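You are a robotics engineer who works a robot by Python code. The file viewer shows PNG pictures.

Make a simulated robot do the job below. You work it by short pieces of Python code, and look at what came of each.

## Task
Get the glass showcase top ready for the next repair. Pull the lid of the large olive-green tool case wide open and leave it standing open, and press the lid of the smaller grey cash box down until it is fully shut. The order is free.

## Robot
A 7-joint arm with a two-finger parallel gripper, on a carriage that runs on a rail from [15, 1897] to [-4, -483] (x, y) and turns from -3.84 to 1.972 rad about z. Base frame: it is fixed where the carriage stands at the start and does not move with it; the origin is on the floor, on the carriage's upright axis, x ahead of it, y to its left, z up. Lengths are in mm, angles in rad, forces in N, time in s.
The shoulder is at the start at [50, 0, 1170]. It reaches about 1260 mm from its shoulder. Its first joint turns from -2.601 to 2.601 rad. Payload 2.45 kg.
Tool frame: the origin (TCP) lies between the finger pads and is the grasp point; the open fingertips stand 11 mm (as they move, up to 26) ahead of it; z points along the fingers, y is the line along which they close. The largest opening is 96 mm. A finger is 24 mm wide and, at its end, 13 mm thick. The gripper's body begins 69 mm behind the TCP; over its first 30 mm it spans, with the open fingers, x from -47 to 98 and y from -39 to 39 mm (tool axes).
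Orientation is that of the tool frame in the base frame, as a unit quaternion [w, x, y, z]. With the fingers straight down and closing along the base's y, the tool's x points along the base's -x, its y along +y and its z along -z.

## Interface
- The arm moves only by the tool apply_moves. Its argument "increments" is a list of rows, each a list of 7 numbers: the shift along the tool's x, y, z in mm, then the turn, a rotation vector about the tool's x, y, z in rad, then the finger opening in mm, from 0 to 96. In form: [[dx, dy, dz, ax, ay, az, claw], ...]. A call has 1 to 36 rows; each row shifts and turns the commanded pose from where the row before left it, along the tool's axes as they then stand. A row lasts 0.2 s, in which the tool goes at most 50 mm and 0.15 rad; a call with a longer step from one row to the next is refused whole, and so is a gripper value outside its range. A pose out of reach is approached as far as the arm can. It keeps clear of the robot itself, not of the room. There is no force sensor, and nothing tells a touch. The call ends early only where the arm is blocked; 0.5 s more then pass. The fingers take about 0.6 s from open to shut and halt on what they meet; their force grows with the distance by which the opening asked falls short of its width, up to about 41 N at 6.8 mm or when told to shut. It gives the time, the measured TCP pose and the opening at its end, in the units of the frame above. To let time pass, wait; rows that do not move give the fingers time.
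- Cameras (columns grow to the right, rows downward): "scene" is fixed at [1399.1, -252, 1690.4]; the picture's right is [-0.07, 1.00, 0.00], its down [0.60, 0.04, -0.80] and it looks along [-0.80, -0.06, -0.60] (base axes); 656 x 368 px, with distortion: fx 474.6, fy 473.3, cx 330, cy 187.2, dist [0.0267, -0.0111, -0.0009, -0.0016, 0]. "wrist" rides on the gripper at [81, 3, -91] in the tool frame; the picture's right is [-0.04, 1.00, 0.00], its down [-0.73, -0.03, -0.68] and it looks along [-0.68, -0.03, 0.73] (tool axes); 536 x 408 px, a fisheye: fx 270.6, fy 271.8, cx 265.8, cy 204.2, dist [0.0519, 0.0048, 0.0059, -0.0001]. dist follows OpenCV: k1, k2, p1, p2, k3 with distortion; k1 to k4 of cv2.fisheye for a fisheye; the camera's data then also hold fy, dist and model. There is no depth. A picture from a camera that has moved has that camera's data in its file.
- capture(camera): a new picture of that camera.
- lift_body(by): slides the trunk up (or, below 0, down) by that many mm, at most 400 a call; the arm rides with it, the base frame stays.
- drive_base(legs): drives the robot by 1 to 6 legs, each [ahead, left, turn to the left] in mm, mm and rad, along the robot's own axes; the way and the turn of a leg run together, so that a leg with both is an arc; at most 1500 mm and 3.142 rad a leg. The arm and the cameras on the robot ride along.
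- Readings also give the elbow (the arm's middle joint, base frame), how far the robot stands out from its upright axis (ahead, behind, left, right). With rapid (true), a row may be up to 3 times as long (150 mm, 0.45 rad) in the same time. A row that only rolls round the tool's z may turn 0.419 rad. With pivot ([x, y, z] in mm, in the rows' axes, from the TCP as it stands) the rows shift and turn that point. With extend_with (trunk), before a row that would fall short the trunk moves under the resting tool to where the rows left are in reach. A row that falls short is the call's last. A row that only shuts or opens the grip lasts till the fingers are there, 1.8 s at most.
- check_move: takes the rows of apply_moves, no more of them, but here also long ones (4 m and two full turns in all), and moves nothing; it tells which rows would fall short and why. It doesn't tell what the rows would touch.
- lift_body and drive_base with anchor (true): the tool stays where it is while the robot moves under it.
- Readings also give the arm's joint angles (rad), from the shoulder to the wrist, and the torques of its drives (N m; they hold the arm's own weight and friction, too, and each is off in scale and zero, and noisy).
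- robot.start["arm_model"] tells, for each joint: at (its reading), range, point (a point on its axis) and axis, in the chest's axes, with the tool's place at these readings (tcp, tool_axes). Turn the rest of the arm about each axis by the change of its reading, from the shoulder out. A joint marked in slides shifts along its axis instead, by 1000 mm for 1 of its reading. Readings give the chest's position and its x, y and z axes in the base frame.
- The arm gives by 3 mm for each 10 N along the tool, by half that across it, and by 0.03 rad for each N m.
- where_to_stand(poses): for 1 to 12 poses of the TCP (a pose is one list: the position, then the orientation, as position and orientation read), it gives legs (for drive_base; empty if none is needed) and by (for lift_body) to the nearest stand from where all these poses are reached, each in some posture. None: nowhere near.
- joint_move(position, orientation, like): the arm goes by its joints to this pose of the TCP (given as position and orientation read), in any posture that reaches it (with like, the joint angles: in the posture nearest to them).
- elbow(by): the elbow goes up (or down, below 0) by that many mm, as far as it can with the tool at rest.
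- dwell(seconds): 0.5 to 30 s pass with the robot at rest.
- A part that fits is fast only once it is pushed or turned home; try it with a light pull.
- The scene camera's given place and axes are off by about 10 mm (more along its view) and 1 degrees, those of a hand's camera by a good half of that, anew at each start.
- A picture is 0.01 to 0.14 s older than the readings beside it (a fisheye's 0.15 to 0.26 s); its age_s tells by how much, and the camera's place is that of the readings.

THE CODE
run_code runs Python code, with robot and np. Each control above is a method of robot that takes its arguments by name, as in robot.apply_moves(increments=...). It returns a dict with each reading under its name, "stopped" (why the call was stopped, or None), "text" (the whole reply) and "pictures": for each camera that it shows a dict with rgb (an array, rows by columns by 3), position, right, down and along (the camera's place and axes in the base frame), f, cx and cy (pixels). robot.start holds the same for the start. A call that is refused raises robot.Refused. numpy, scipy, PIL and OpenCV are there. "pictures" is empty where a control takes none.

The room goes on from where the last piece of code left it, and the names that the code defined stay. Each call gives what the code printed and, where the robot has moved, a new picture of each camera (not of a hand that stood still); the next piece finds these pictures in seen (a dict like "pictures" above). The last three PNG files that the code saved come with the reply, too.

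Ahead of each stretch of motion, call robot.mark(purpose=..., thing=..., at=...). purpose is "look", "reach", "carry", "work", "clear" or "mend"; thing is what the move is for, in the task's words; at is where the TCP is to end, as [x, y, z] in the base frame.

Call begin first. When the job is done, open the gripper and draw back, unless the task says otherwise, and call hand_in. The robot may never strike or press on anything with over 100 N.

Request:
begin()

```text
The code runs in /workdir/runs/start0.
time: 0.0
position: [459.6, -607.5, 999.1]
orientation: [0.0, 0.0, 1.0, 0.001]
finger_gap: 96.2
joint angles: [0.977, 1.634, 0.136, 0.136, 0.0, -1.634, -0.977]
joint torques: [-0.87, 26.44, 3.79, 2.87, -0.09, 0.08, 0.04]
elbow: [404.3, -526.9, 1208.6]
trunk travel left (down, up): [-675.0, 35.0]
robot x, y, heading: [-1.0, 1.0, 0.002]
stands out: [511.0, 267.0, 2108.0, 694.0]
chest position: [-1.1, 0.5, 1170.5]
chest axes: [[1.0, 0.0, 0.0], [0.0, 1.0, 0.0], [0.0, 0.0, 1.0]]
at 0 s; pictures: scene, wrist
```

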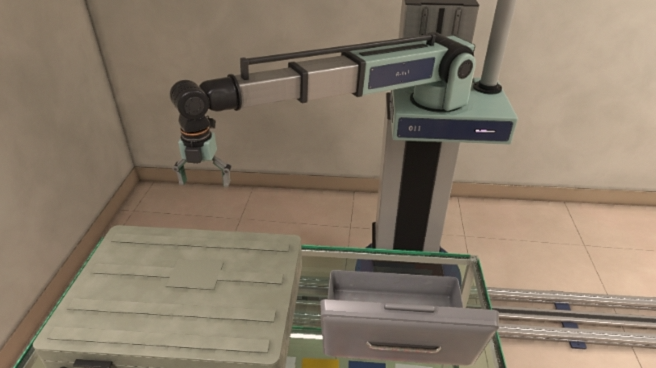

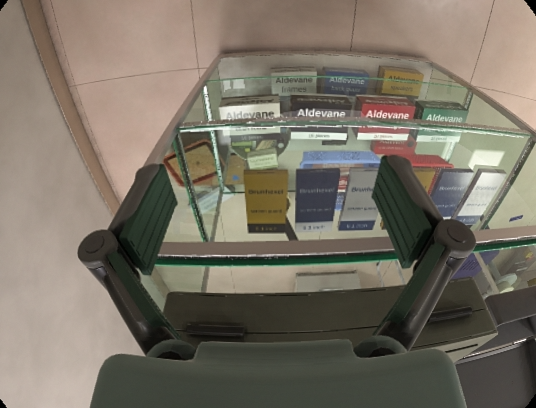

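```python
import numpy as np, cv2, json
from PIL import Image
s=robot.start
for k,v in s.items():
    if k!='pictures': print(k, v)
for c,p in s['pictures'].items():
    print(c,{k:v for k,v in p.items() if k!='rgb'})
    Image.fromarray(p['rgb']).resize((p['rgb'].shape[1]*3,p['rgb'].shape[0]*3),Image.LANCZOS).save(f'{c}0.png')
```

```text
stopped None
text time: 0.0
position: [459.6, -607.5, 999.1]
orientation: [0.0, 0.0, 1.0, 0.001]
finger_gap: 96.2
joint angles: [0.977, 1.634, 0.136, 0.136, 0.0, -1.634, -0.977]
joint torques: [-0.87, 26.44, 3.79, 2.87, -0.09, 0.08, 0.04]
elbow: [404.3, -526.9, 1208.6]
trunk travel left (down, up): [-675.0, 35.0]
robot x, y, heading: [-1.0, 1.0, 0.002]
stands out: [511.0, 267.0, 2108.0, 694.0]
chest position: [-1.1, 0.5, 1170.5]
chest axes: [[1.0, 0.0, 0.0], [0.0, 1.0, 0.0], [0.0, 0.0, 1.0]]
time 0.0
position [459.6, -607.5, 999.1]
orientation [0.0, 0.0, 1.0, 0.001]
finger_gap 96.2
joint angles [0.977, 1.634, 0.136, 0.136, 0.0, -1.634, -0.977]
joint torques [-0.87, 26.44, 3.79, 2.87, -0.09, 0.08, 0.04]
elbow [404.3, -526.9, 1208.6]
trunk travel left (down, up) [-675.0, 35.0]
robot x, y, heading [-1.0, 1.0, 0.002]
stands out [511.0, 267.0, 2108.0, 694.0]
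chest position [-1.1, 0.5, 1170.5]
chest axes [[1.0, 0.0, 0.0], [0.0, 1.0, 0.0], [0.0, 0.0, 1.0]]
arm_model {'at': [0.97686, 1.63433, 0.13683, 0.13683, -0.00017, -1.63433, -0.97686], 'range': [[-2.56563, 2.56563], [0.66323, 2.40855], [0.0, 0.29671], [0.0, 0.29671], [-2.86234, 2.86234], [-2.00713, 2.00713], [-3.00197, 3.00197]], 'point': [[50.0, 0.0, -130.0], [50.0, 0.0, 0.0], [316.3, -394.3, 30.3], [403.8, -524.0, 40.3], [403.8, -524.0, 40.3], [459.6, -606.7, 46.6], [459.6, -606.7, -18.4]], 'axis': [[0.0, 0.0, -1.0], [-0.8288, -0.5596, 0.0], [0.5585, -0.8271, 0.0636], [0.5585, -0.8271, 0.0636], [0.5585, -0.8271, 0.0636], [-0.8288, -0.5596, 0.0001], [-0.0001, -0.0001, -1.0]], 'slides': [False, False, True, True, False, False, False], 'tcp': [459.6, -606.7, -170.0], 'tool_axes': [[-1.0, 0.0, 0.0001], [0.0, 1.0, -0.0001], [-0.0001, -0.0001, -1.0]]}
scene {'position': array([1399.1, -252. , 1690.4]), 'right': array([-0.0737,  0.9973,  0.    ]), 'down': array([ 0.6   ,  0.0443, -0.7987]), 'along': array([-0.7966, -0.0589, -0.6017]), 'f': 474.6, 'cx': 330.0, 'cy': 187.2, 'fy': 473.3, 'dist': array([ 0.0267, -0.0111, -0.0009, -0.0016,  0.    ]), 'model': 'radial', 'age_s': 0.045}
wrist {'position': array([ 378.5, -603.3, 1090.5]), 'right': array([ 3.890e-02,  9.992e-01, -5.000e-04]), 'down': array([ 0.7343, -0.0283,  0.6782]), 'along': array([ 0.6777, -0.0268, -0.7349]), 'f': 270.6, 'cx': 265.8, 'cy': 204.2, 'fy': 271.8, 'dist': array([ 0.0519,  0.0048,  0.0059, -0.0001]), 'model': 'fisheye', 'age_s': 0.203}
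at 0 s; pictures: scene0.png, wrist0.png
```

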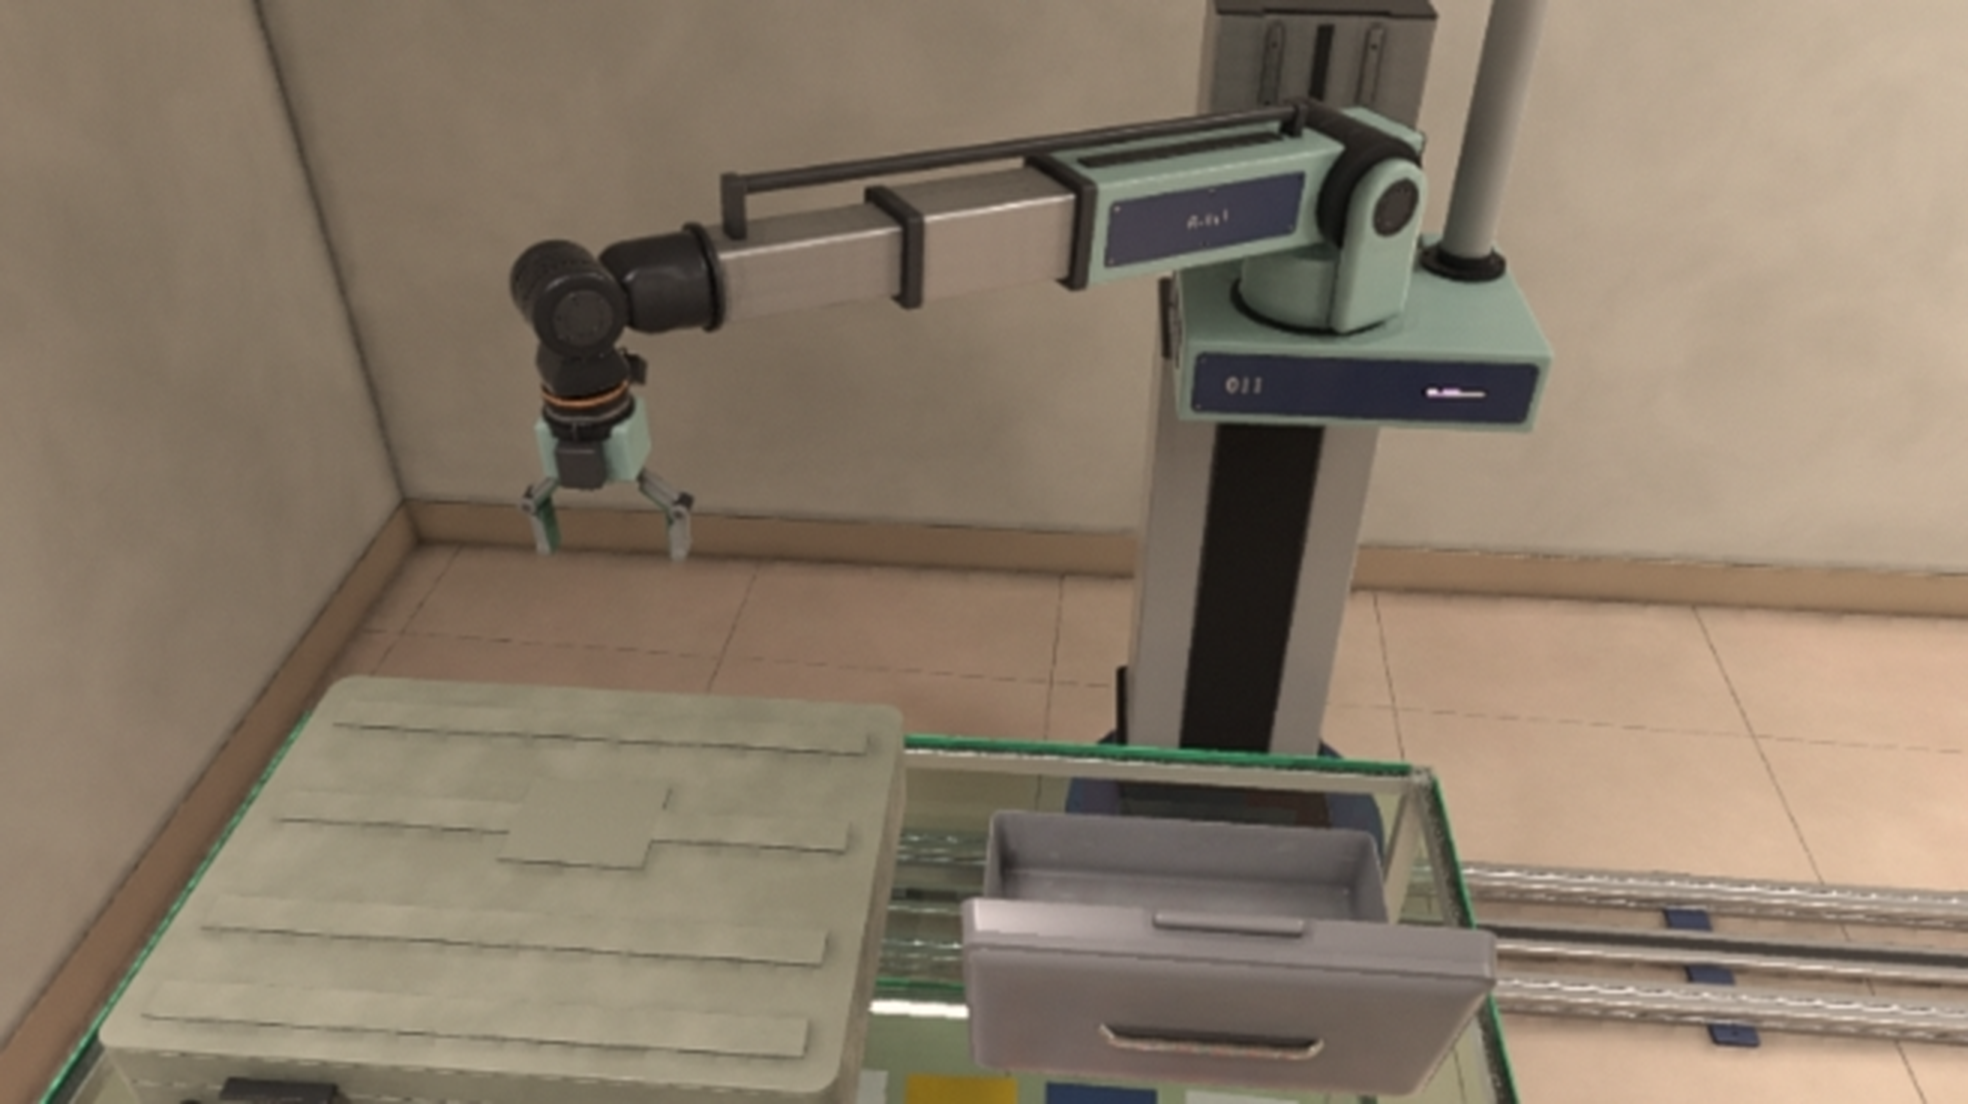

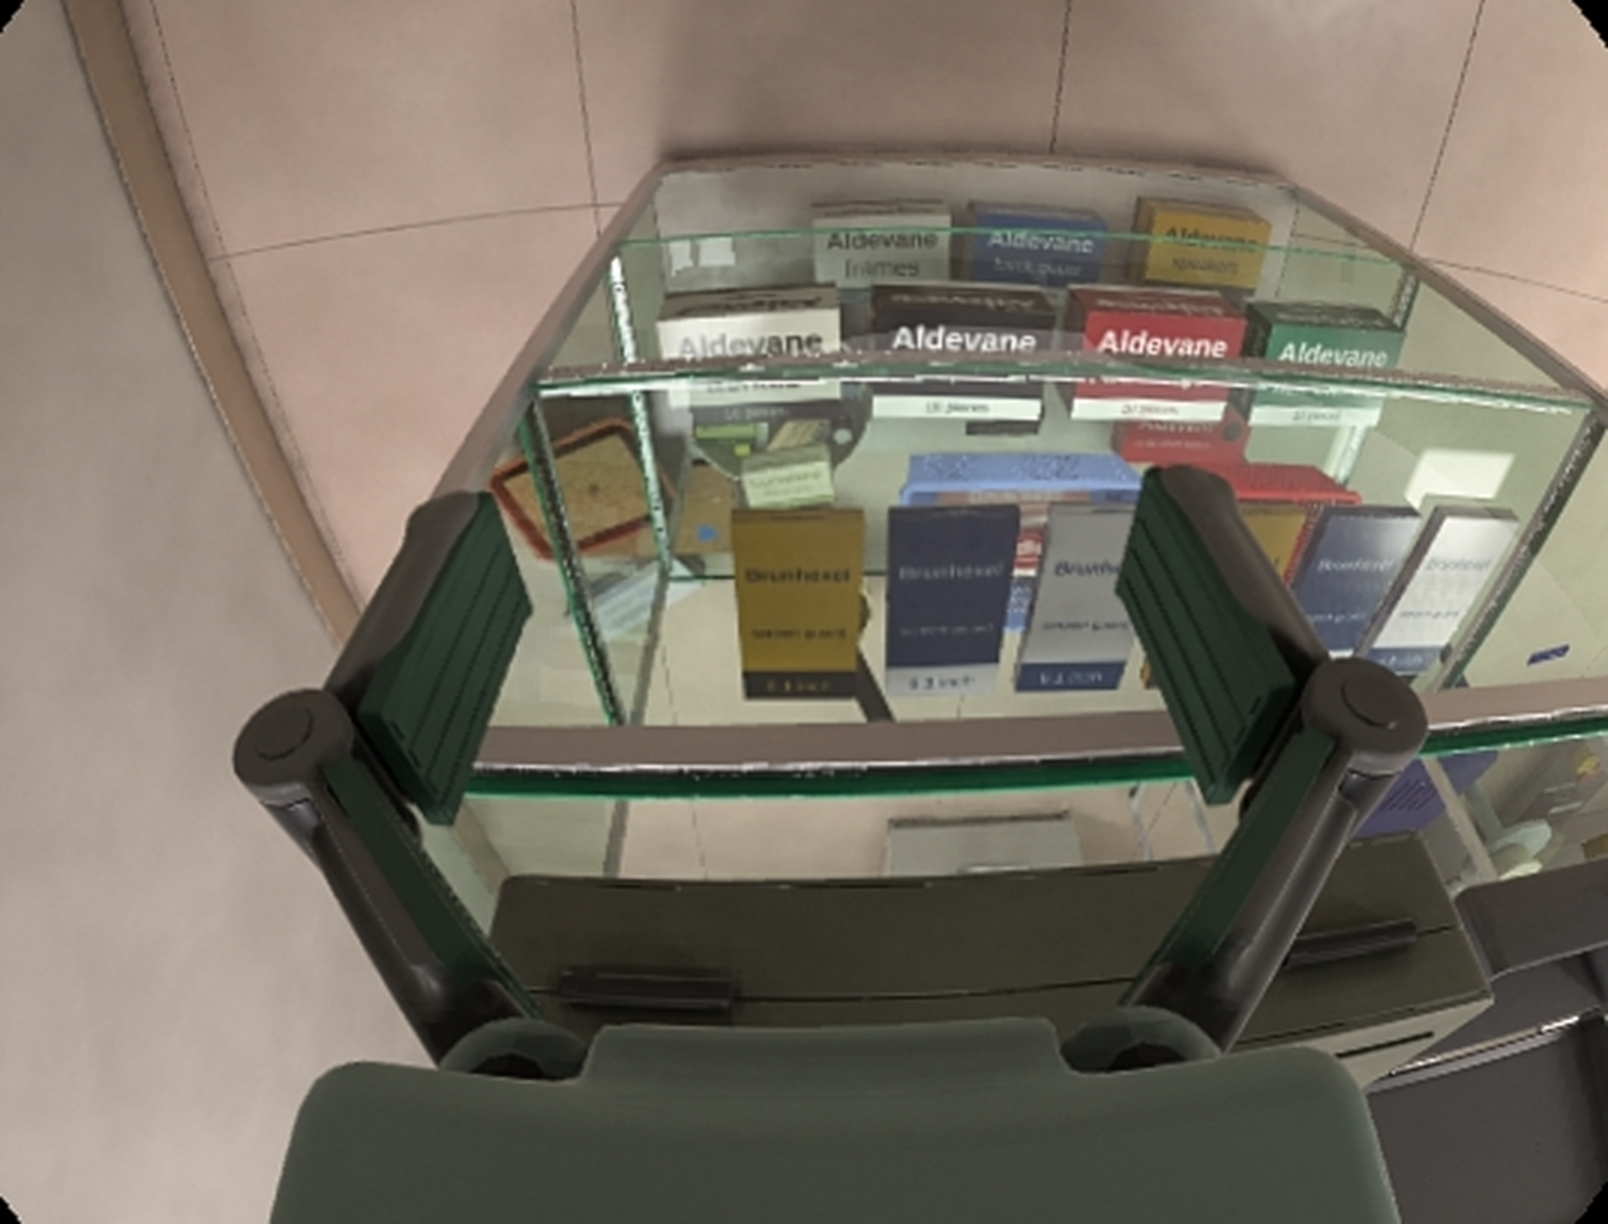

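```python
def crop(p,box,scale,name,gamma=1.0):
    im=p['rgb'].astype(float)/255
    im=(im**gamma*255).astype(np.uint8)
    I=Image.fromarray(im).crop(box)
    I=I.resize((int(I.width*scale),int(I.height*scale)),Image.BICUBIC); I.save(name)
sc=s['pictures']['scene']; wr=s['pictures']['wrist']
crop(sc,(0,200,330,368),6,'a.png',0.8)
crop(wr,(140,240,536,408),5,'b.png',0.5)
crop(sc,(300,230,530,368),8,'c.png',0.8)
```

```text
at 0 s; pictures: a.png, b.png, c.png
```

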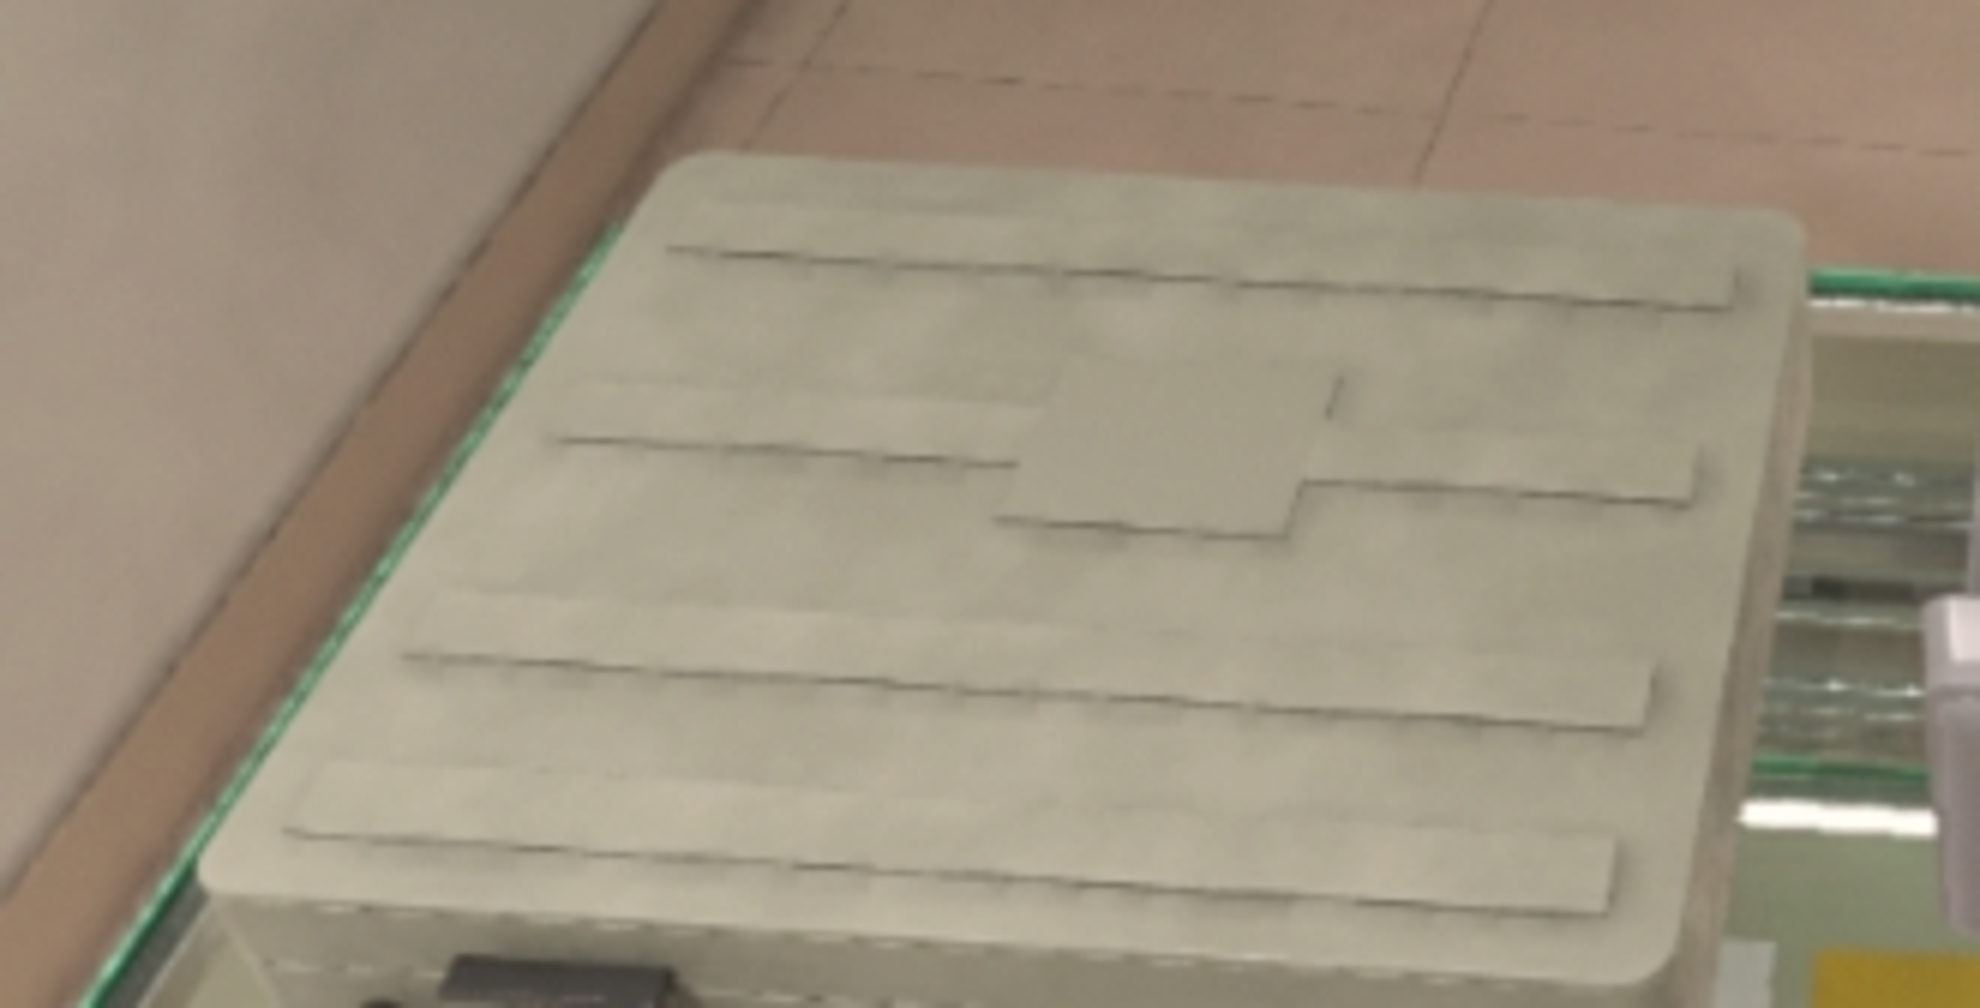

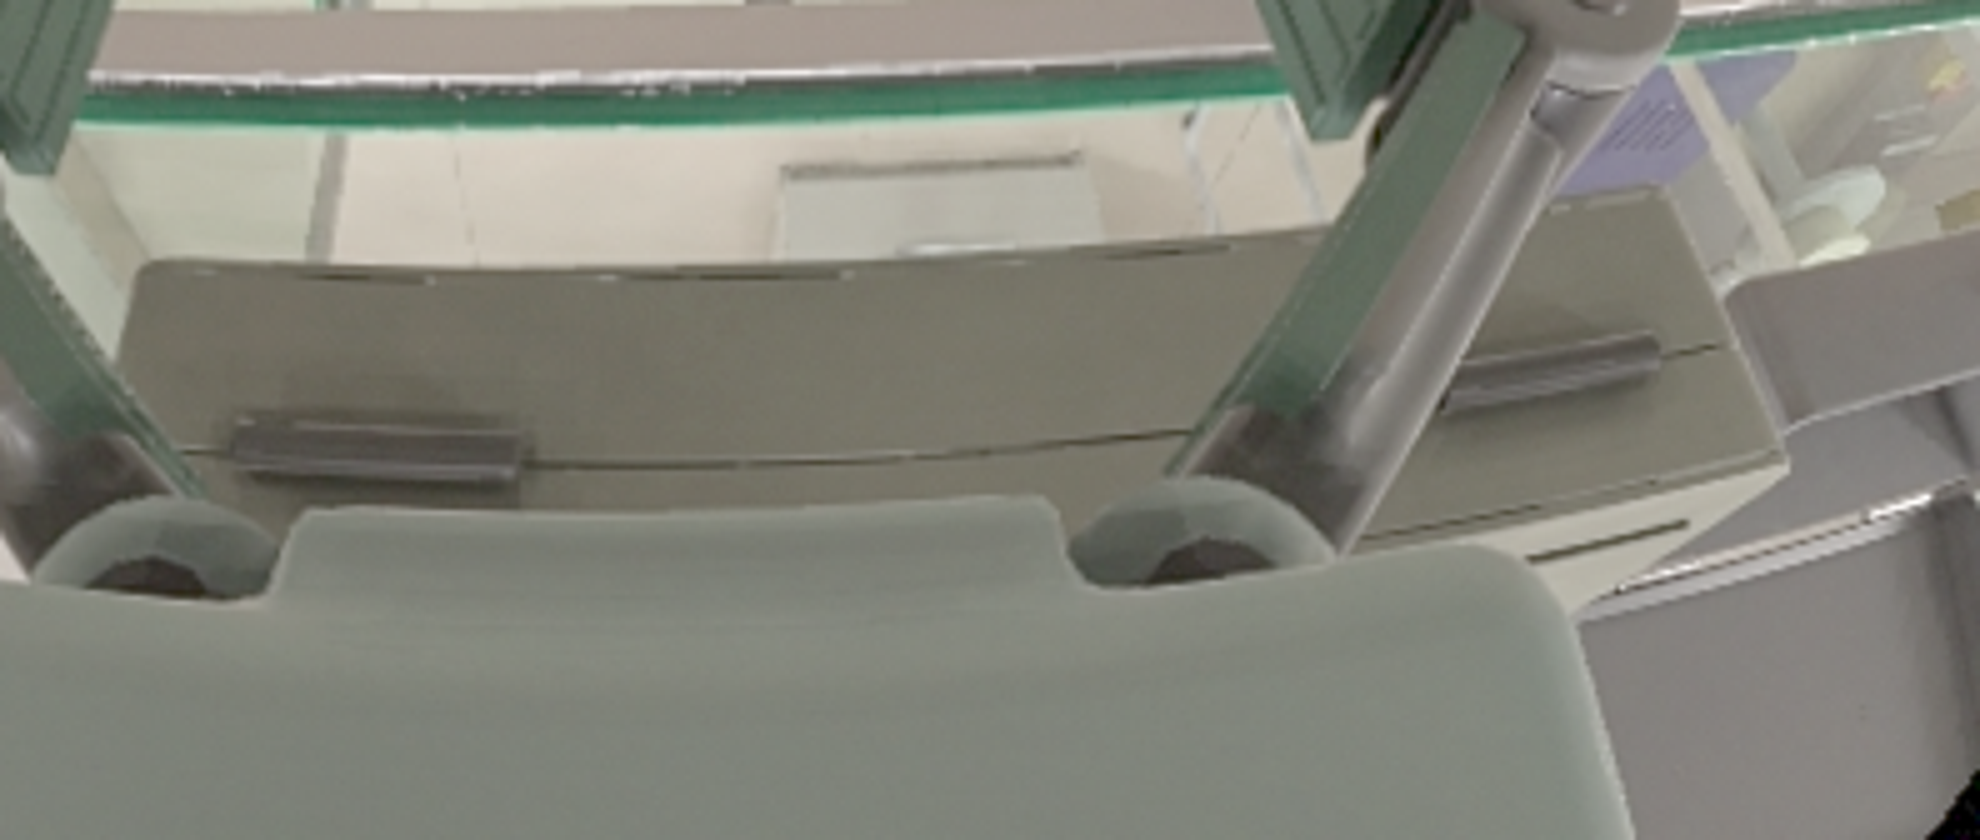

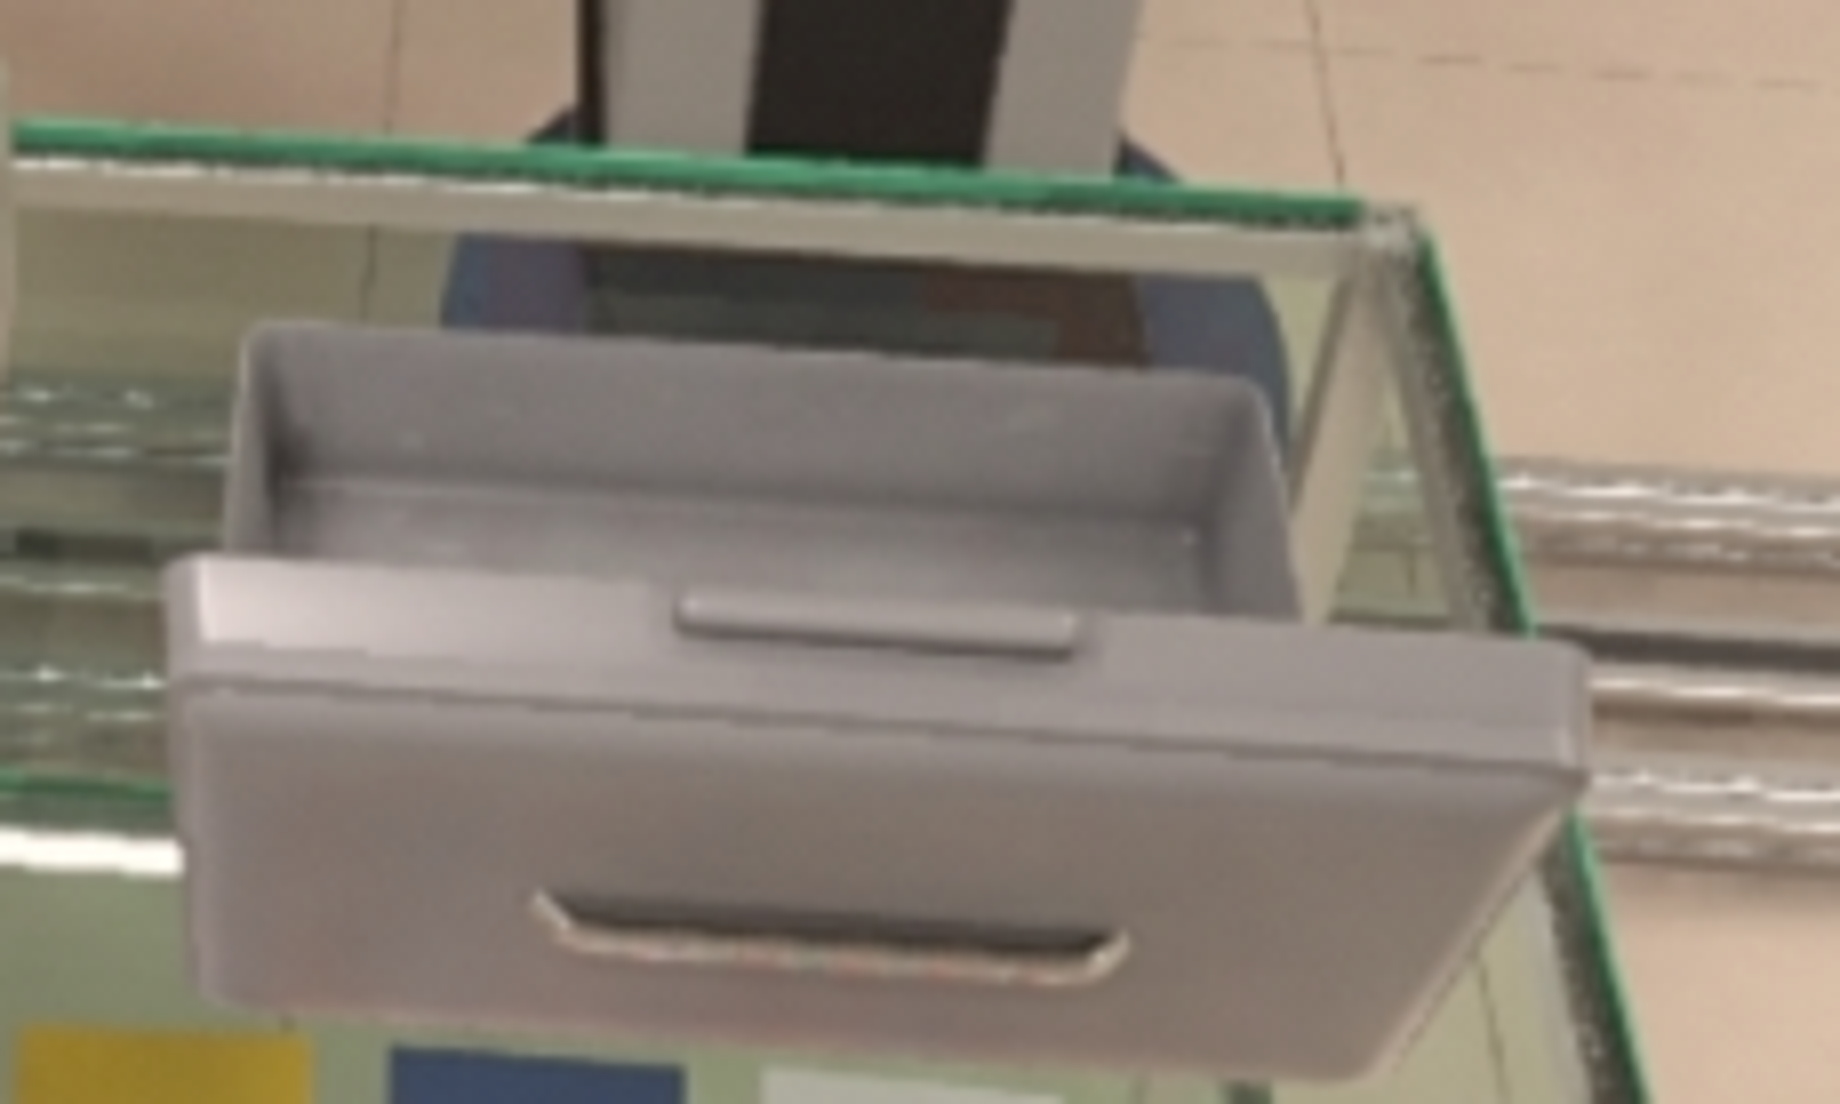

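```python
from scipy.spatial.transform import Rotation as Rot
def camR(p): return np.array([p['right'],p['down'],p['along']],float)
def Kof(p): return np.array([[p['f'],0,p['cx']],[0,p.get('fy',p['f']),p['cy']],[0,0,1.]])
def ray(p,u,v):
    pt=np.array([[[u,v]]],float)
    if p['model']=='fisheye':
        xd=(u-p['cx'])/p['f']; yd=(v-p['cy'])/p['fy']; rd=np.hypot(xd,yd); th=rd; k=p['dist']
        for i in range(20):
            f=th*(1+k[0]*th**2+k[1]*th**4+k[2]*th**6+k[3]*th**8)-rd
            df=1+3*k[0]*th**2+5*k[1]*th**4+7*k[2]*th**6+9*k[3]*th**8
            th-=f/df
        d=np.array([np.sin(th)*xd/max(rd,1e-9),np.sin(th)*yd/max(rd,1e-9),np.cos(th)])
    else:
        n=cv2.undistortPoints(pt,Kof(p),np.array(p['dist']))[0,0]; d=np.array([n[0],n[1],1.])
    d=camR(p).T@d
    return np.array(p['position'],float),d/np.linalg.norm(d)
def proj(p,X):
    X=np.atleast_2d(np.array(X,float)); c=(X-np.array(p['position']))@camR(p).T
    if p['model']=='fisheye':
        r=np.hypot(c[:,0],c[:,1]); th=np.arctan2(r,c[:,2]); k=p['dist']
        td=th*(1+k[0]*th**2+k[1]*th**4+k[2]*th**6+k[3]*th**8)
        return np.stack([p['cx']+p['f']*td*c[:,0]/r,p['cy']+p['fy']*td*c[:,1]/r],1)
    uv,_=cv2.projectPoints(c,np.zeros(3),np.zeros(3),Kof(p),np.array(p['dist'])); return uv[:,0]
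def onplane(p,u,v,ax,val):
    o,d=ray(p,u,v); t=(val-o[ax])/d[ax]; return o+t*d
def tri(*obs):
    A=np.zeros((3,3));b=np.zeros(3);rs=[]
    for p,u,v in obs:
        o,d=ray(p,u,v);M=np.eye(3)-np.outer(d,d);A+=M;b+=M@o;rs.append((o,M))
    X=np.linalg.solve(A,b); return X,[round(float(np.linalg.norm(M@(X-o))),1) for o,M in rs]
np.set_printoptions(precision=1,suppress=True)
print('case top back right',tri((sc,300,237.5),(wr,497.4,332.4)))
# finger tips in scene
print('tips pred',proj(sc,[[459.6,-607.5-54,988],[459.6,-607.5+54,988]]),'obs',(546/3,552/3),(680/3,558/3))
for z in (850,875,900,925,950):
    print(z)
    for n,uv in dict(glassL=(0+620/6,200+225/6),glassR=(477,256),glassM=(302,245.5),caseBL=(113,225),caseBR=(301,236),caseFL=(32,348),caseFR=(278,364.5),boxBL=(331,270),boxBR=(458,277)).items():
        print('  ',n,onplane(sc,*uv,2,z))
for x in (550,600,625,650,700):
    print(x)
    for n,uv in dict(glassEdge=(270,266),caseBot=(270,294),seam=(270,333),cornerbot=(472,277),cornertop=(497.4,332.4),cornerseam=(485,309),cornerbotL=(168,292)).items():
        print('  ',n,onplane(wr,*uv,0,x))
```

```text
case top back right (array([ 663.6, -356.5, 1014. ]), [17.5, 17.5])
tips pred [[194.9 178.9]
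 [237.4 180.8]] obs (182.0, 184.0) (226.66666666666666, 186.0)
850
   glassL [ 543.9 -897.3  850. ]
   glassR [541.6  47.9 850. ]
   glassM [ 536.7 -386.7  850. ]
   caseBL [ 495.3 -893.9  850. ]
   caseBR [ 501.9 -393.6  850. ]
   caseFL [ 868.7 -891.4  850. ]
   caseFR [ 872. -393.  850.]
   boxBL [ 614.9 -307.5  850. ]
   boxBR [614.9  -8.5 850. ]
875
   glassL [ 569.4 -878.1  875. ]
   glassR [567.1  39.  875. ]
   glassM [ 562.4 -382.7  875. ]
   caseBL [ 522.2 -874.8  875. ]
   caseBR [ 528.6 -389.4  875. ]
   caseFL [ 884.5 -872.4  875. ]
   caseFR [ 887.6 -388.8  875. ]
   boxBL [ 638.2 -305.9  875. ]
   boxBR [638.2 -15.7 875. ]
900
   glassL [ 594.8 -858.9  900. ]
   glassR [592.6  30.  900. ]
   glassM [ 588.  -378.7  900. ]
   caseBL [ 549.1 -855.7  900. ]
   caseBR [ 555.3 -385.1  900. ]
   caseFL [ 900.3 -853.3  900. ]
   caseFR [ 903.3 -384.6  900. ]
   boxBL [ 661.5 -304.2  900. ]
   boxBR [661.5 -23.  900. ]
925
   glassL [ 620.2 -839.7  925. ]
   glassR [618.1  21.1 925. ]
   glassM [ 613.7 -374.7  925. ]
   caseBL [ 576.  -836.6  925. ]
   caseBR [ 582.  -380.9  925. ]
   caseFL [ 916.  -834.3  925. ]
   caseFR [ 919.  -380.4  925. ]
   boxBL [ 684.9 -302.6  925. ]
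   boxBR [684.9 -30.2 925. ]
950
   glassL [ 645.7 -820.5  950. ]
   glassR [643.7  12.2 950. ]
   glassM [ 639.3 -370.7  950. ]
   caseBL [ 602.8 -817.5  950. ]
   caseBR [ 608.7 -376.7  950. ]
   caseFL [ 931.8 -815.3  950. ]
   caseFR [ 934.7 -376.2  950. ]
   boxBL [ 708.2 -300.9  950. ]
   boxBR [708.2 -37.5 950. ]
550
   glassEdge [ 550.  -606.9  973.5]
   caseBot [ 550.  -607.1  997.5]
   seam [ 550.  -607.3 1026.5]
   cornerbot [ 550.  -442.2  998.5]
   cornertop [ 550.  -442.1 1047.9]
   cornerseam [ 550.  -444.2 1027.8]
   cornerbotL [ 550.  -682.5  996.9]
600
   glassEdge [ 600.  -607.9  939.4]
   caseBot [ 600.  -608.2  970.4]
   seam [ 600.  -608.5 1007.9]
   cornerbot [ 600.  -395.2  971.6]
   cornertop [ 600.  -395.1 1035.4]
   cornerseam [ 600.  -397.8 1009.5]
   cornerbotL [ 600.  -705.6  969.7]
625
   glassEdge [ 625.  -608.4  922.3]
   caseBot [ 625.  -608.7  956.8]
   seam [ 625.  -609.1  998.5]
   cornerbot [ 625.  -371.7  958.2]
   cornertop [ 625.  -371.6 1029.2]
   cornerseam [ 625.  -374.6 1000.3]
   cornerbotL [ 625.  -717.1  956. ]
650
   glassEdge [ 650.  -608.9  905.3]
   caseBot [ 650.  -609.3  943.2]
   seam [ 650.  -609.7  989.2]
   cornerbot [ 650.  -348.2  944.8]
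   cornertop [ 650.  -348.1 1023. ]
   cornerseam [ 650.  -351.4  991.2]
   cornerbotL [ 650.  -728.7  942.4]
700
   glassEdge [ 700.  -610.   871.1]
   caseBot [ 700.  -610.4  916.1]
   seam [ 700.  -610.8  970.5]
   cornerbot [ 700.  -301.2  918. ]
   cornertop [ 700.  -301.1 1010.6]
   cornerseam [ 700.  -305.   972.9]
   cornerbotL [ 700.  -751.8  915.1]
at 0 s; pictures: none, as the robot has not moved
```

```python
from PIL import ImageDraw
def gcrop(p,box,scale,name,gamma=1.0,step=10,pts=None,lines=None,rgb=None):
    im=(p['rgb'] if rgb is None else rgb).astype(float)/255
    im=(im**gamma*255).astype(np.uint8)
    I=Image.fromarray(im).crop(box)
    I=I.resize((int(I.width*scale),int(I.height*scale)),Image.BICUBIC)
    d=ImageDraw.Draw(I)
    f=lambda u,v:((u+0.5-box[0])*scale,(v+0.5-box[1])*scale)
    if step:
        for u in range((box[0]//step+1)*step,box[2],step):
            x,_=f(u,0); d.line([(x,0),(x,8)],fill='yellow'); d.text((x-8,10),str(u),fill='yellow')
            for v in range((box[1]//step+1)*step,box[3],step):
                x,y=f(u,v); d.ellipse([x-1,y-1,x+1,y+1],fill='yellow')
        for v in range((box[1]//step+1)*step,box[3],step):
            _,y=f(0,v); d.text((2,y-5),str(v),fill='yellow')
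    if pts is not None:
        for u,v in pts:
            x,y=f(u,v); d.line([(x-5,y),(x+5,y)],fill='red'); d.line([(x,y-5),(x,y+5)],fill='red')
    if lines is not None:
        for L in lines:
            d.line([f(u,v) for u,v in L],fill='red')
    I.save(name)
gcrop(sc,(150,70,260,200),8,'a.png',0.7)
gcrop(sc,(370,0,530,150),7,'b.png',0.7)
gcrop(wr,(440,250,536,408),7,'c.png',0.55)
```

```text
at 0 s; pictures: a.png, b.png, c.png
```

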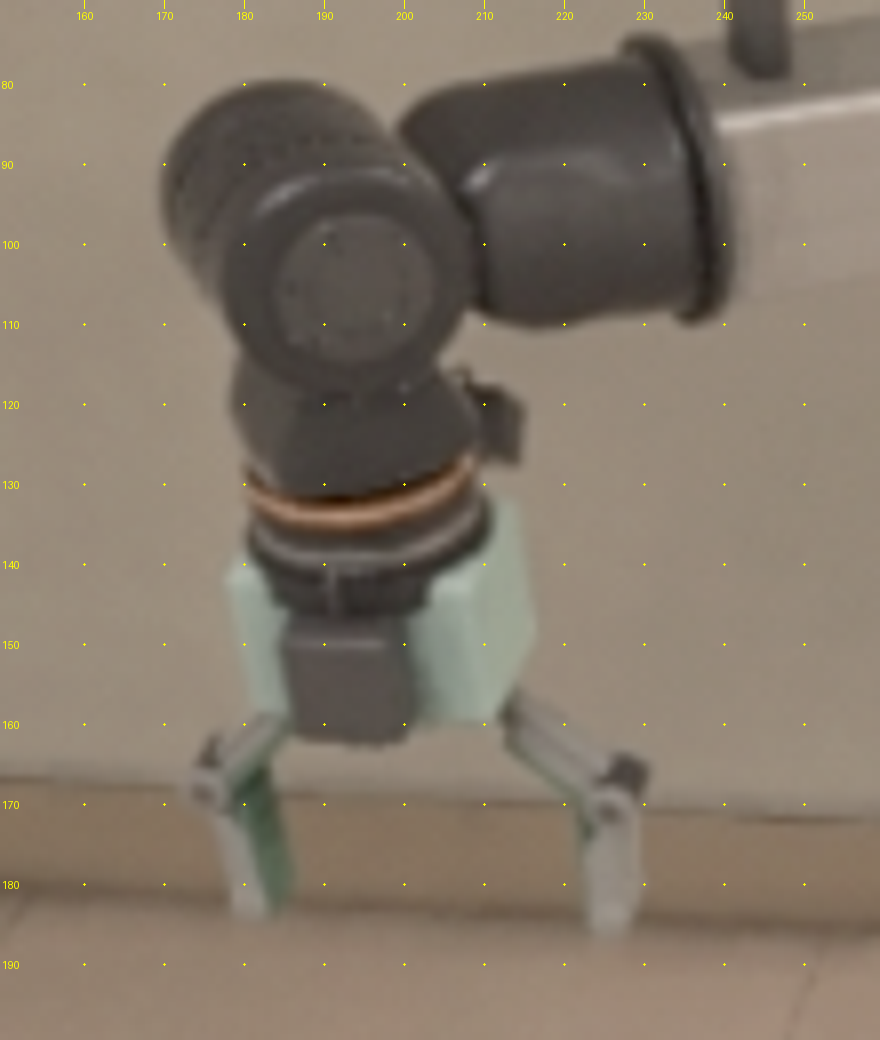

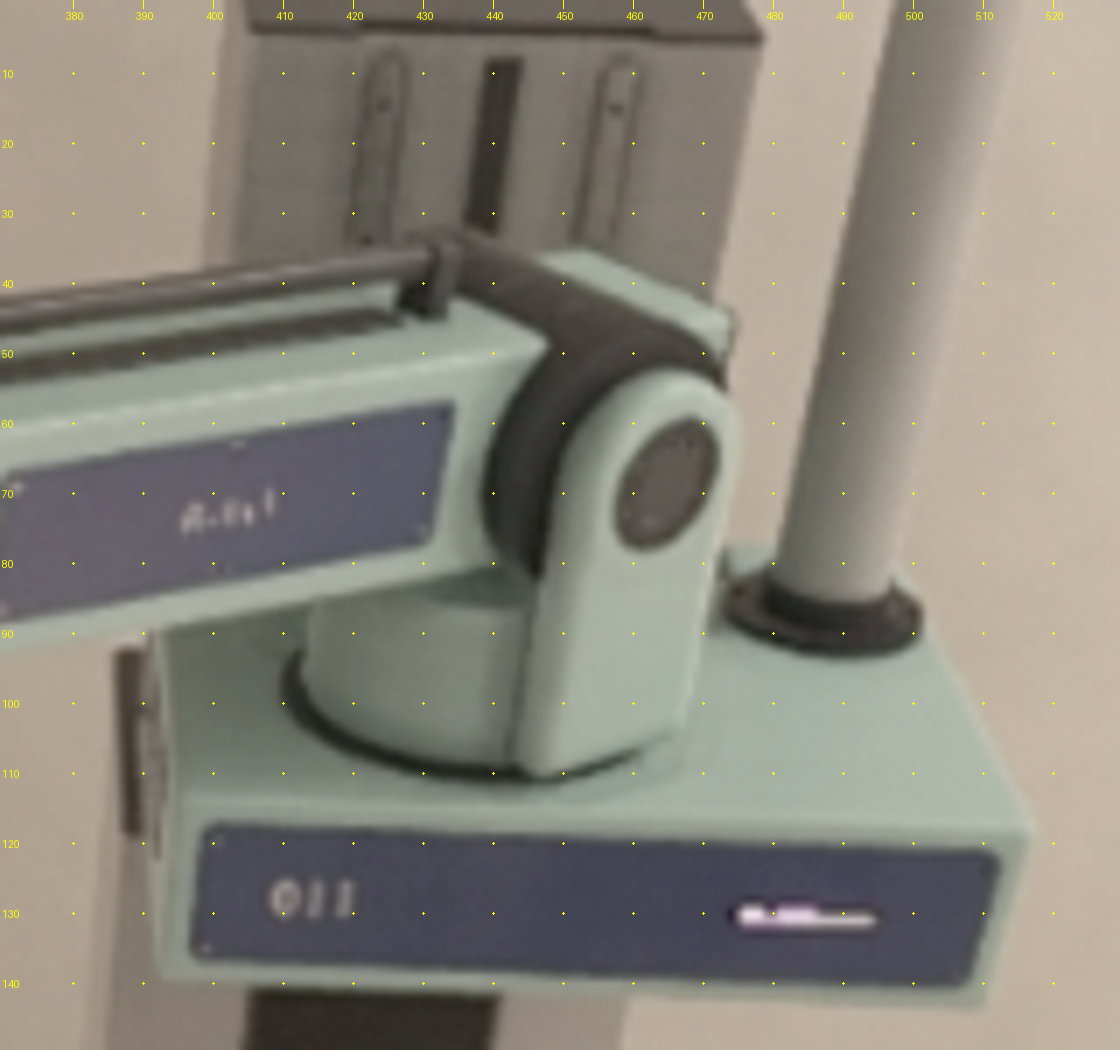

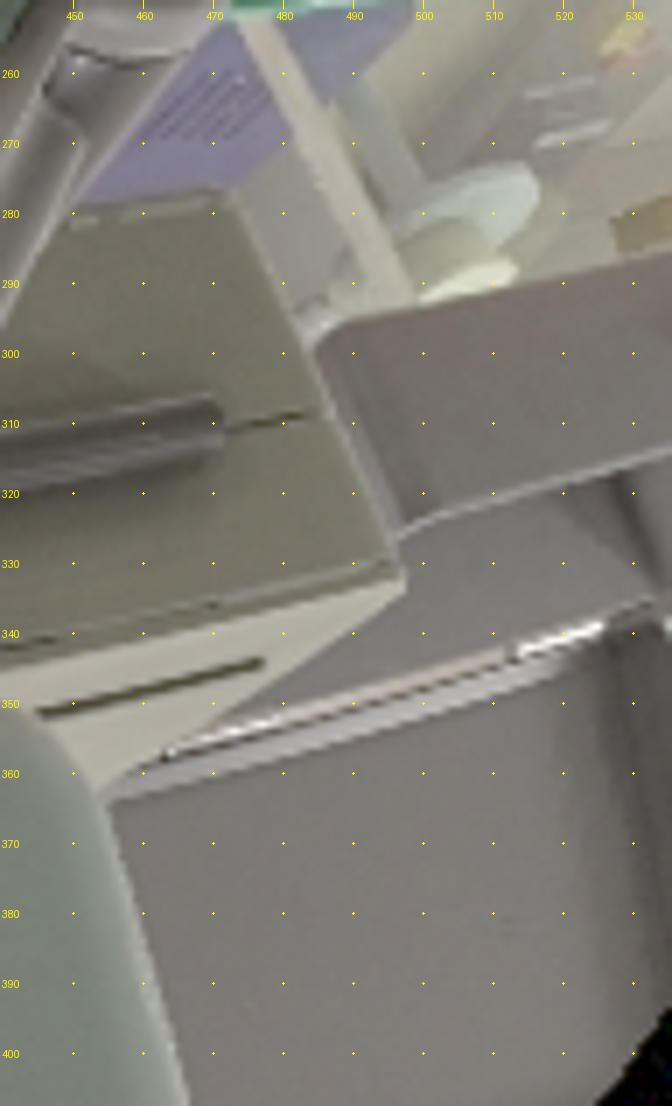

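```python
from scipy.optimize import least_squares
def adj(p,x):
    q=dict(p); R=Rot.from_rotvec(x[:3]).as_matrix()
    for k in ('right','down','along'): q[k]=R@np.array(p[k],float)
    q['position']=np.array(p['position'],float)+x[3:6]; return q
ax=np.array([0.829,0.56,0])
def res(x):
    q=adj(sc,x); r=[]
    W=np.array([459.6,-607.5,1216]); S=np.array([49,0.5,1170.5])
    for X,uv,sg in [([471.6,-661.5,988],(180.7,183.7),0.8),([471.6,-553.5,988],(225.5,186),0.8),(W+x[6]*ax,(193.5,105.3),0.6),(W,(188.6,99),1.5),(S+x[7]*ax,(464.7,68.5),0.6),([49,0.5,x[8]],(439,97),2)]:
        r+=list((proj(q,X)[0]-uv)/sg)
    # column's vertical edges
    for (a,b) in [((405,141),(393.5,248)),((439.5,141),(423,250))]:
        A=onplane(q,*a,0,-100);B=onplane(q,*b,0,-100); r.append((A[1]-B[1])/4)
    r+=list(x[:3]/0.017)+list(x[3:6]/10)+[(x[6]-48)/10,(x[7]-85)/20,(x[8]-1040)/20]
    return np.array(r)
o=least_squares(res,[0,0,0,0,0,0,48,85,1040],x_scale=[.01]*3+[10]*6)
print(o.x[:3]*57.3,o.x[3:],o.fun)
xs=o.x[:6]; sq=adj(sc,xs)
print('case top back right',tri((sq,299.5,237),(wr,496,333)))
print('box front left top',tri((sq,332,270.5),(wr,498,325.5)))
print('box front left top',tri((sq,332,270.5),(wr,498,325.5)))
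for z in (900,920,940):
    print(z,[onplane(sq,*uv,2,z) for uv in [(103,237.5),(302,245),(477,255),(504,366),(17,366)]], onplane(wr,270,266,2,z),onplane(wr,270,294,2,z),onplane(wr,471,277,2,z),onplane(wr,169,292,2,z),onplane(wr,488,296,2,z))
for z in (980,1000,1020):
    print(z,[onplane(sq,*uv,2,z) for uv in [(113,225),(301,236),(32,348),(278,364.5),(331,270),(458,277)]])
```

```text
[ 0.2  0.6 -0.4] [  -3.5   17.8   -9.1   38.2   93.9 1046.2] [ 1.   0.7 -0.8  0.2  0.4  0.  -0.1 -0.4  0.2 -0.4 -1.5 -0.1 -0.7 -1.4
  0.2  0.6 -0.4 -0.4  1.8 -0.9 -1.   0.4  0.3]
case top back right (array([ 668.2, -340.2, 1016.9]), [5.5, 5.5])
box front left top (array([ 733.3, -268.8,  990.4]), [4.9, 4.9])
box front left top (array([ 733.3, -268.8,  990.4]), [4.9, 4.9])
900 [array([ 581.7, -832.8,  900. ]), array([ 574.6, -353.6,  900. ]), array([579. ,  55.9, 900. ]), array([867.2,  52.6, 900. ]), array([ 926.4, -831.2,  900. ])] [ 657.7 -609.1  900. ] [ 729.7 -611.   900. ] [ 732.9 -272.4  900. ] [ 727.6 -762.9  900. ] [ 827.1 -163.9  900. ]
920 [array([ 602.6, -817.4,  920. ]), array([ 595.6, -350.6,  920. ]), array([599.9,  48.4, 920. ]), array([880.7,  45.3, 920. ]), array([ 938.4, -815.9,  920. ])] [ 628.4 -608.5  920. ] [ 692.8 -610.2  920. ] [ 695.7 -307.1  920. ] [ 690.9 -746.1  920. ] [ 780. -210.  920.]
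940 [array([ 623.4, -802.1,  940. ]), array([ 616.7, -347.5,  940. ]), array([620.8,  41. , 940. ]), array([894.2,  37.9, 940. ]), array([ 950.4, -800.6,  940. ])] [ 599.1 -607.9  940. ] [ 656.  -609.4  940. ] [ 658.5 -341.9  940. ] [ 654.3 -729.4  940. ] [ 732.9 -256.1  940. ]
980 [array([ 623.6, -768. ,  980. ]), array([ 630.5, -346.9,  980. ]), array([ 940.3, -765.3,  980. ]), array([ 944.8, -347.8,  980. ]), array([ 727. , -274.8,  980. ]), array([727.9, -22.6, 980. ])]
1000 [array([ 645.6, -752.8, 1000. ]), array([ 652.3, -343.6, 1000. ]), array([ 953.2, -750.2, 1000. ]), array([ 957.7, -344.5, 1000. ]), array([ 746.1, -273.7, 1000. ]), array([ 746.9,  -28.6, 1000. ])]
1020 [array([ 667.7, -737.6, 1020. ]), array([ 674.2, -340.4, 1020. ]), array([ 966.2, -735. , 1020. ]), array([ 970.5, -341.3, 1020. ]), array([ 765.2, -272.5, 1020. ]), array([ 766. ,  -34.7, 1020. ])]
at 0 s; pictures: none, as the robot has not moved
```

```python
# lid features in scene: rim front edge (left,right), top front edge (left,right), lowest edge
for z in (1120,1140,1160,1180):
    a=onplane(sq,320.5,299.5,2,z); b=onplane(sq,498.5,310.5,2,z)
    print(z,a,b,np.linalg.norm(a-b), 'topedge',onplane(sq,321.5,316,2,z-5),onplane(sq,498,327,2,z-5),'tab',onplane(sq,384.5,305,2,z+10),onplane(sq,435,308,2,z+10))
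for z in (970,990,1010):
    a=onplane(sq,325,354.5,2,z); b=onplane(sq,472,365,2,z); print(z,a,b,np.linalg.norm(a-b))
print('box width',np.linalg.norm(onplane(sq,329.8,272,2,990)-onplane(sq,459,278.5,2,990)))
for z in (985,990,995): print('hinge from wrist',onplane(wr,470,355.5,2,z),onplane(wr,520,341,2,z),'front',onplane(wr,500,324.5,2,z),onplane(wr,534,314,2,z))
m=robot.start['arm_model']
```

```text
1120 [ 922.1 -278.5 1120. ] [ 923.9  -15.4 1120. ] 263.1342512158037 topedge [ 948.5 -274.8 1115. ] [ 949.7  -20.6 1115. ] tab [ 934.2 -183.4 1130. ] [ 934.4 -110.3 1130. ]
1140 [ 938.9 -276.9 1140. ] [ 940.7  -23.2 1140. ] 253.7591267888812 topedge [ 964.3 -273.4 1135. ] [ 965.5  -28.1 1135. ] tab [ 950.9 -185.3 1150. ] [ 951.1 -114.8 1150. ]
1160 [ 955.8 -275.3 1160. ] [ 957.5  -30.9 1160. ] 244.38400236195872 topedge [ 980.1 -271.9 1155. ] [ 981.2  -35.7 1155. ] tab [ 967.6 -187.1 1170. ] [ 967.9 -119.3 1170. ]
1180 [ 972.7 -273.8 1180. ] [ 974.3  -38.7 1180. ] 235.00887793503628 topedge [ 995.9 -270.5 1175. ] [ 997.   -43.2 1175. ] tab [ 984.4 -188.9 1190. ] [ 984.6 -123.8 1190. ]
970 [ 914.1 -272.6  970. ] [916.6 -26.  970. ] 246.6204175829738
990 [ 927.7 -271.5  990. ] [930.  -31.8 990. ] 239.6865049810692
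1010 [ 941.2 -270.4 1010. ] [ 943.5  -37.7 1010. ] 232.75259237916458
box width 252.0066420703255
hinge from wrist [ 948.8 -171.1  985. ] [953.6  -2.4 985. ] front [ 755.9 -236.1  985. ] [ 751.8 -151.8  985. ]
hinge from wrist [ 921.8 -191.5  990. ] [926.3 -30.9 990. ] front [ 738.  -253.5  990. ] [ 734.1 -173.2  990. ]
hinge from wrist [ 894.8 -212.   995. ] [899.  -59.3 995. ] front [ 720.1 -270.9  995. ] [ 716.4 -194.6  995. ]
at 0 s; pictures: none, as the robot has not moved
```

```python
from scipy.spatial.transform import Slerp
from scipy.interpolate import CubicSpline, PchipInterpolator
def q2R(q): return Rot.from_quat([q[1],q[2],q[3],q[0]])
def R2q(R): q=R.as_quat(); return [q[3],q[0],q[1],q[2]]
cmd={'p':np.array(s['position'],float),'R':q2R(s['orientation']),'g':96.0}
def rows_for(poses,start=None):
    p,R=(cmd['p'],cmd['R']) if start is None else start
    rows=[]
    for P,Q,g in poses:
        d=R.inv().apply(np.array(P)-p); a=(R.inv()*Q).as_rotvec()
        rows.append([*map(float,d),*map(float,a),float(g)]); p,R=np.array(P),Q
    return rows
def stat(rows):
    a=np.array(rows); print('rows',len(rows),'max step',np.linalg.norm(a[:,:3],axis=1).max().round(1),'max turn',np.linalg.norm(a[:,3:6],axis=1).max().round(3))
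log=[]
def go(poses):
    rows=rows_for(poses); stat(rows)
    r=robot.apply_moves(increments=rows)
    cmd['p'],cmd['R'],cmd['g']=np.array(poses[-1][0],float),poses[-1][1],poses[-1][2]
    print(r['text']); print('stopped',r['stopped'])
    print('pos err',np.array(r['position'])-cmd['p'],'rot err mrad',1000*(q2R(r['orientation'])*cmd['R'].inv()).as_rotvec())
    log.append(r); return r
def ease(n,a=0.25):
    # trapezoid-like smooth time law, n samples in (0,1]
    t=np.linspace(0,1,2001); v=np.minimum(1,np.minimum(t,1-t)/a); v=np.sin(v*np.pi/2); c=np.cumsum(v); c=(c-c[0])/(c[-1]-c[0])
    return np.interp(np.arange(1,n+1)/n,t,c)
def bez(ctrl,u):
    from math import comb
    ctrl=np.array(ctrl,float); n=len(ctrl)-1
    t=np.linspace(0,1,501); B=sum(comb(n,i)*((1-t)**(n-i)*t**i)[:,None]*ctrl[i] for i in range(n+1))
    L=np.r_[0,np.cumsum(np.linalg.norm(np.diff(B,axis=0),axis=1))]; L/=L[-1]
    return np.stack([np.interp(u,L,B[:,k]) for k in range(3)],1)
def Rbox(pitch,yaw=0):
    a=np.radians(pitch); z=np.array([np.cos(a),0,-np.sin(a)]); x=np.array([0,1.,0]); y=np.cross(z,x)
    return Rot.from_euler('z',yaw,degrees=True)*Rot.from_matrix(np.stack([x,y,z],1))
def ik(P,R,car=(-1,0.5),zc=1170.5):
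    M=R.as_matrix(); W=np.array(P)-216.6*M[:,2]; S=np.array([car[0]+50,car[1],zc]); d=W-S; L=np.linalg.norm(d); b=d/L
    q1=-np.arctan2(d[1],d[0]); el=np.arcsin(b[2]); h=np.array([-np.sin(q1),-np.cos(q1),0]); up=np.cross(h,b)
    z=M[:,2]; q6=-np.arccos(np.clip(b@z,-1,1)); a6=np.cross(z,b); a6/=np.linalg.norm(a6)
    q5=np.arctan2(np.cross(h,a6)@b,h@a6)
    y0=-a6; q7=np.arctan2(np.cross(y0,M[:,1])@z,y0@M[:,1])
    return dict(q1=q1,q2=el+np.pi/2,L=L,q5=q5,q6=q6,q7=q7)
fmt=lambda d:' '.join(f'{k}={v:.2f}' for k,v in d.items())
print(fmt(ik(cmd['p'],cmd['R'])))
goal=np.array([962,-150,1235.]); Rg=Rbox(95)
u=ease(23,0.22); P=bez([cmd['p'],[500,-570,1170],[760,-335,1270],goal],u)
sl=Slerp([0,1],Rot.concatenate([cmd['R'],Rg]))
poses=[(P[i],sl(min(1,u[i])),96) for i in range(len(u))]
for p_,R_,g in poses[::2]: print(p_,fmt(ik(p_,R_)))
stat(rows_for(poses))
print(robot.check_move(increments=rows_for(poses))['text'])
```

```text
q1=0.98 q2=1.63 L=735.41 q5=0.00 q6=-1.63 q7=-0.98
[ 461.1 -606.1 1004.9] q1=0.97 q2=1.64 L=735.45 q5=0.00 q6=-1.64 q7=-0.96
[ 476.4 -592.1 1044.9] q1=0.94 q2=1.69 L=736.44 q5=-0.01 q6=-1.70 q7=-0.84
[ 513.1 -558.6 1098.6] q1=0.87 q2=1.77 L=741.28 q5=-0.01 q6=-1.77 q7=-0.62
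[ 561.3 -514.8 1142.8] q1=0.78 q2=1.82 L=752.07 q5=-0.02 q6=-1.83 q7=-0.37
[ 614.  -466.9 1176.5] q1=0.68 q2=1.86 L=769.22 q5=-0.03 q6=-1.88 q7=-0.11
[ 669.2 -416.8 1202.2] q1=0.58 q2=1.89 L=792.64 q5=-0.04 q6=-1.91 q7=0.15
[ 725.8 -365.4 1221. ] q1=0.48 q2=1.90 L=821.86 q5=-0.04 q6=-1.94 q7=0.41
[ 783.3 -313.1 1233.8] q1=0.39 q2=1.90 L=856.18 q5=-0.04 q6=-1.95 q7=0.66
[ 841.3 -260.2 1240.7] q1=0.31 q2=1.90 L=894.79 q5=-0.03 q6=-1.96 q7=0.91
[ 899.  -207.6 1241.6] q1=0.23 q2=1.88 L=936.36 q5=-0.03 q6=-1.96 q7=1.15
[ 944.7 -165.8 1237.6] q1=0.18 q2=1.87 L=971.20 q5=-0.02 q6=-1.95 q7=1.34
[ 962. -150. 1235.] q1=0.16 q2=1.86 L=984.68 q5=-0.01 q6=-1.95 q7=1.41
rows 23 max step 39.4 max turn 0.081
every row is in reach
at 0 s; pictures: scene, wrist
```

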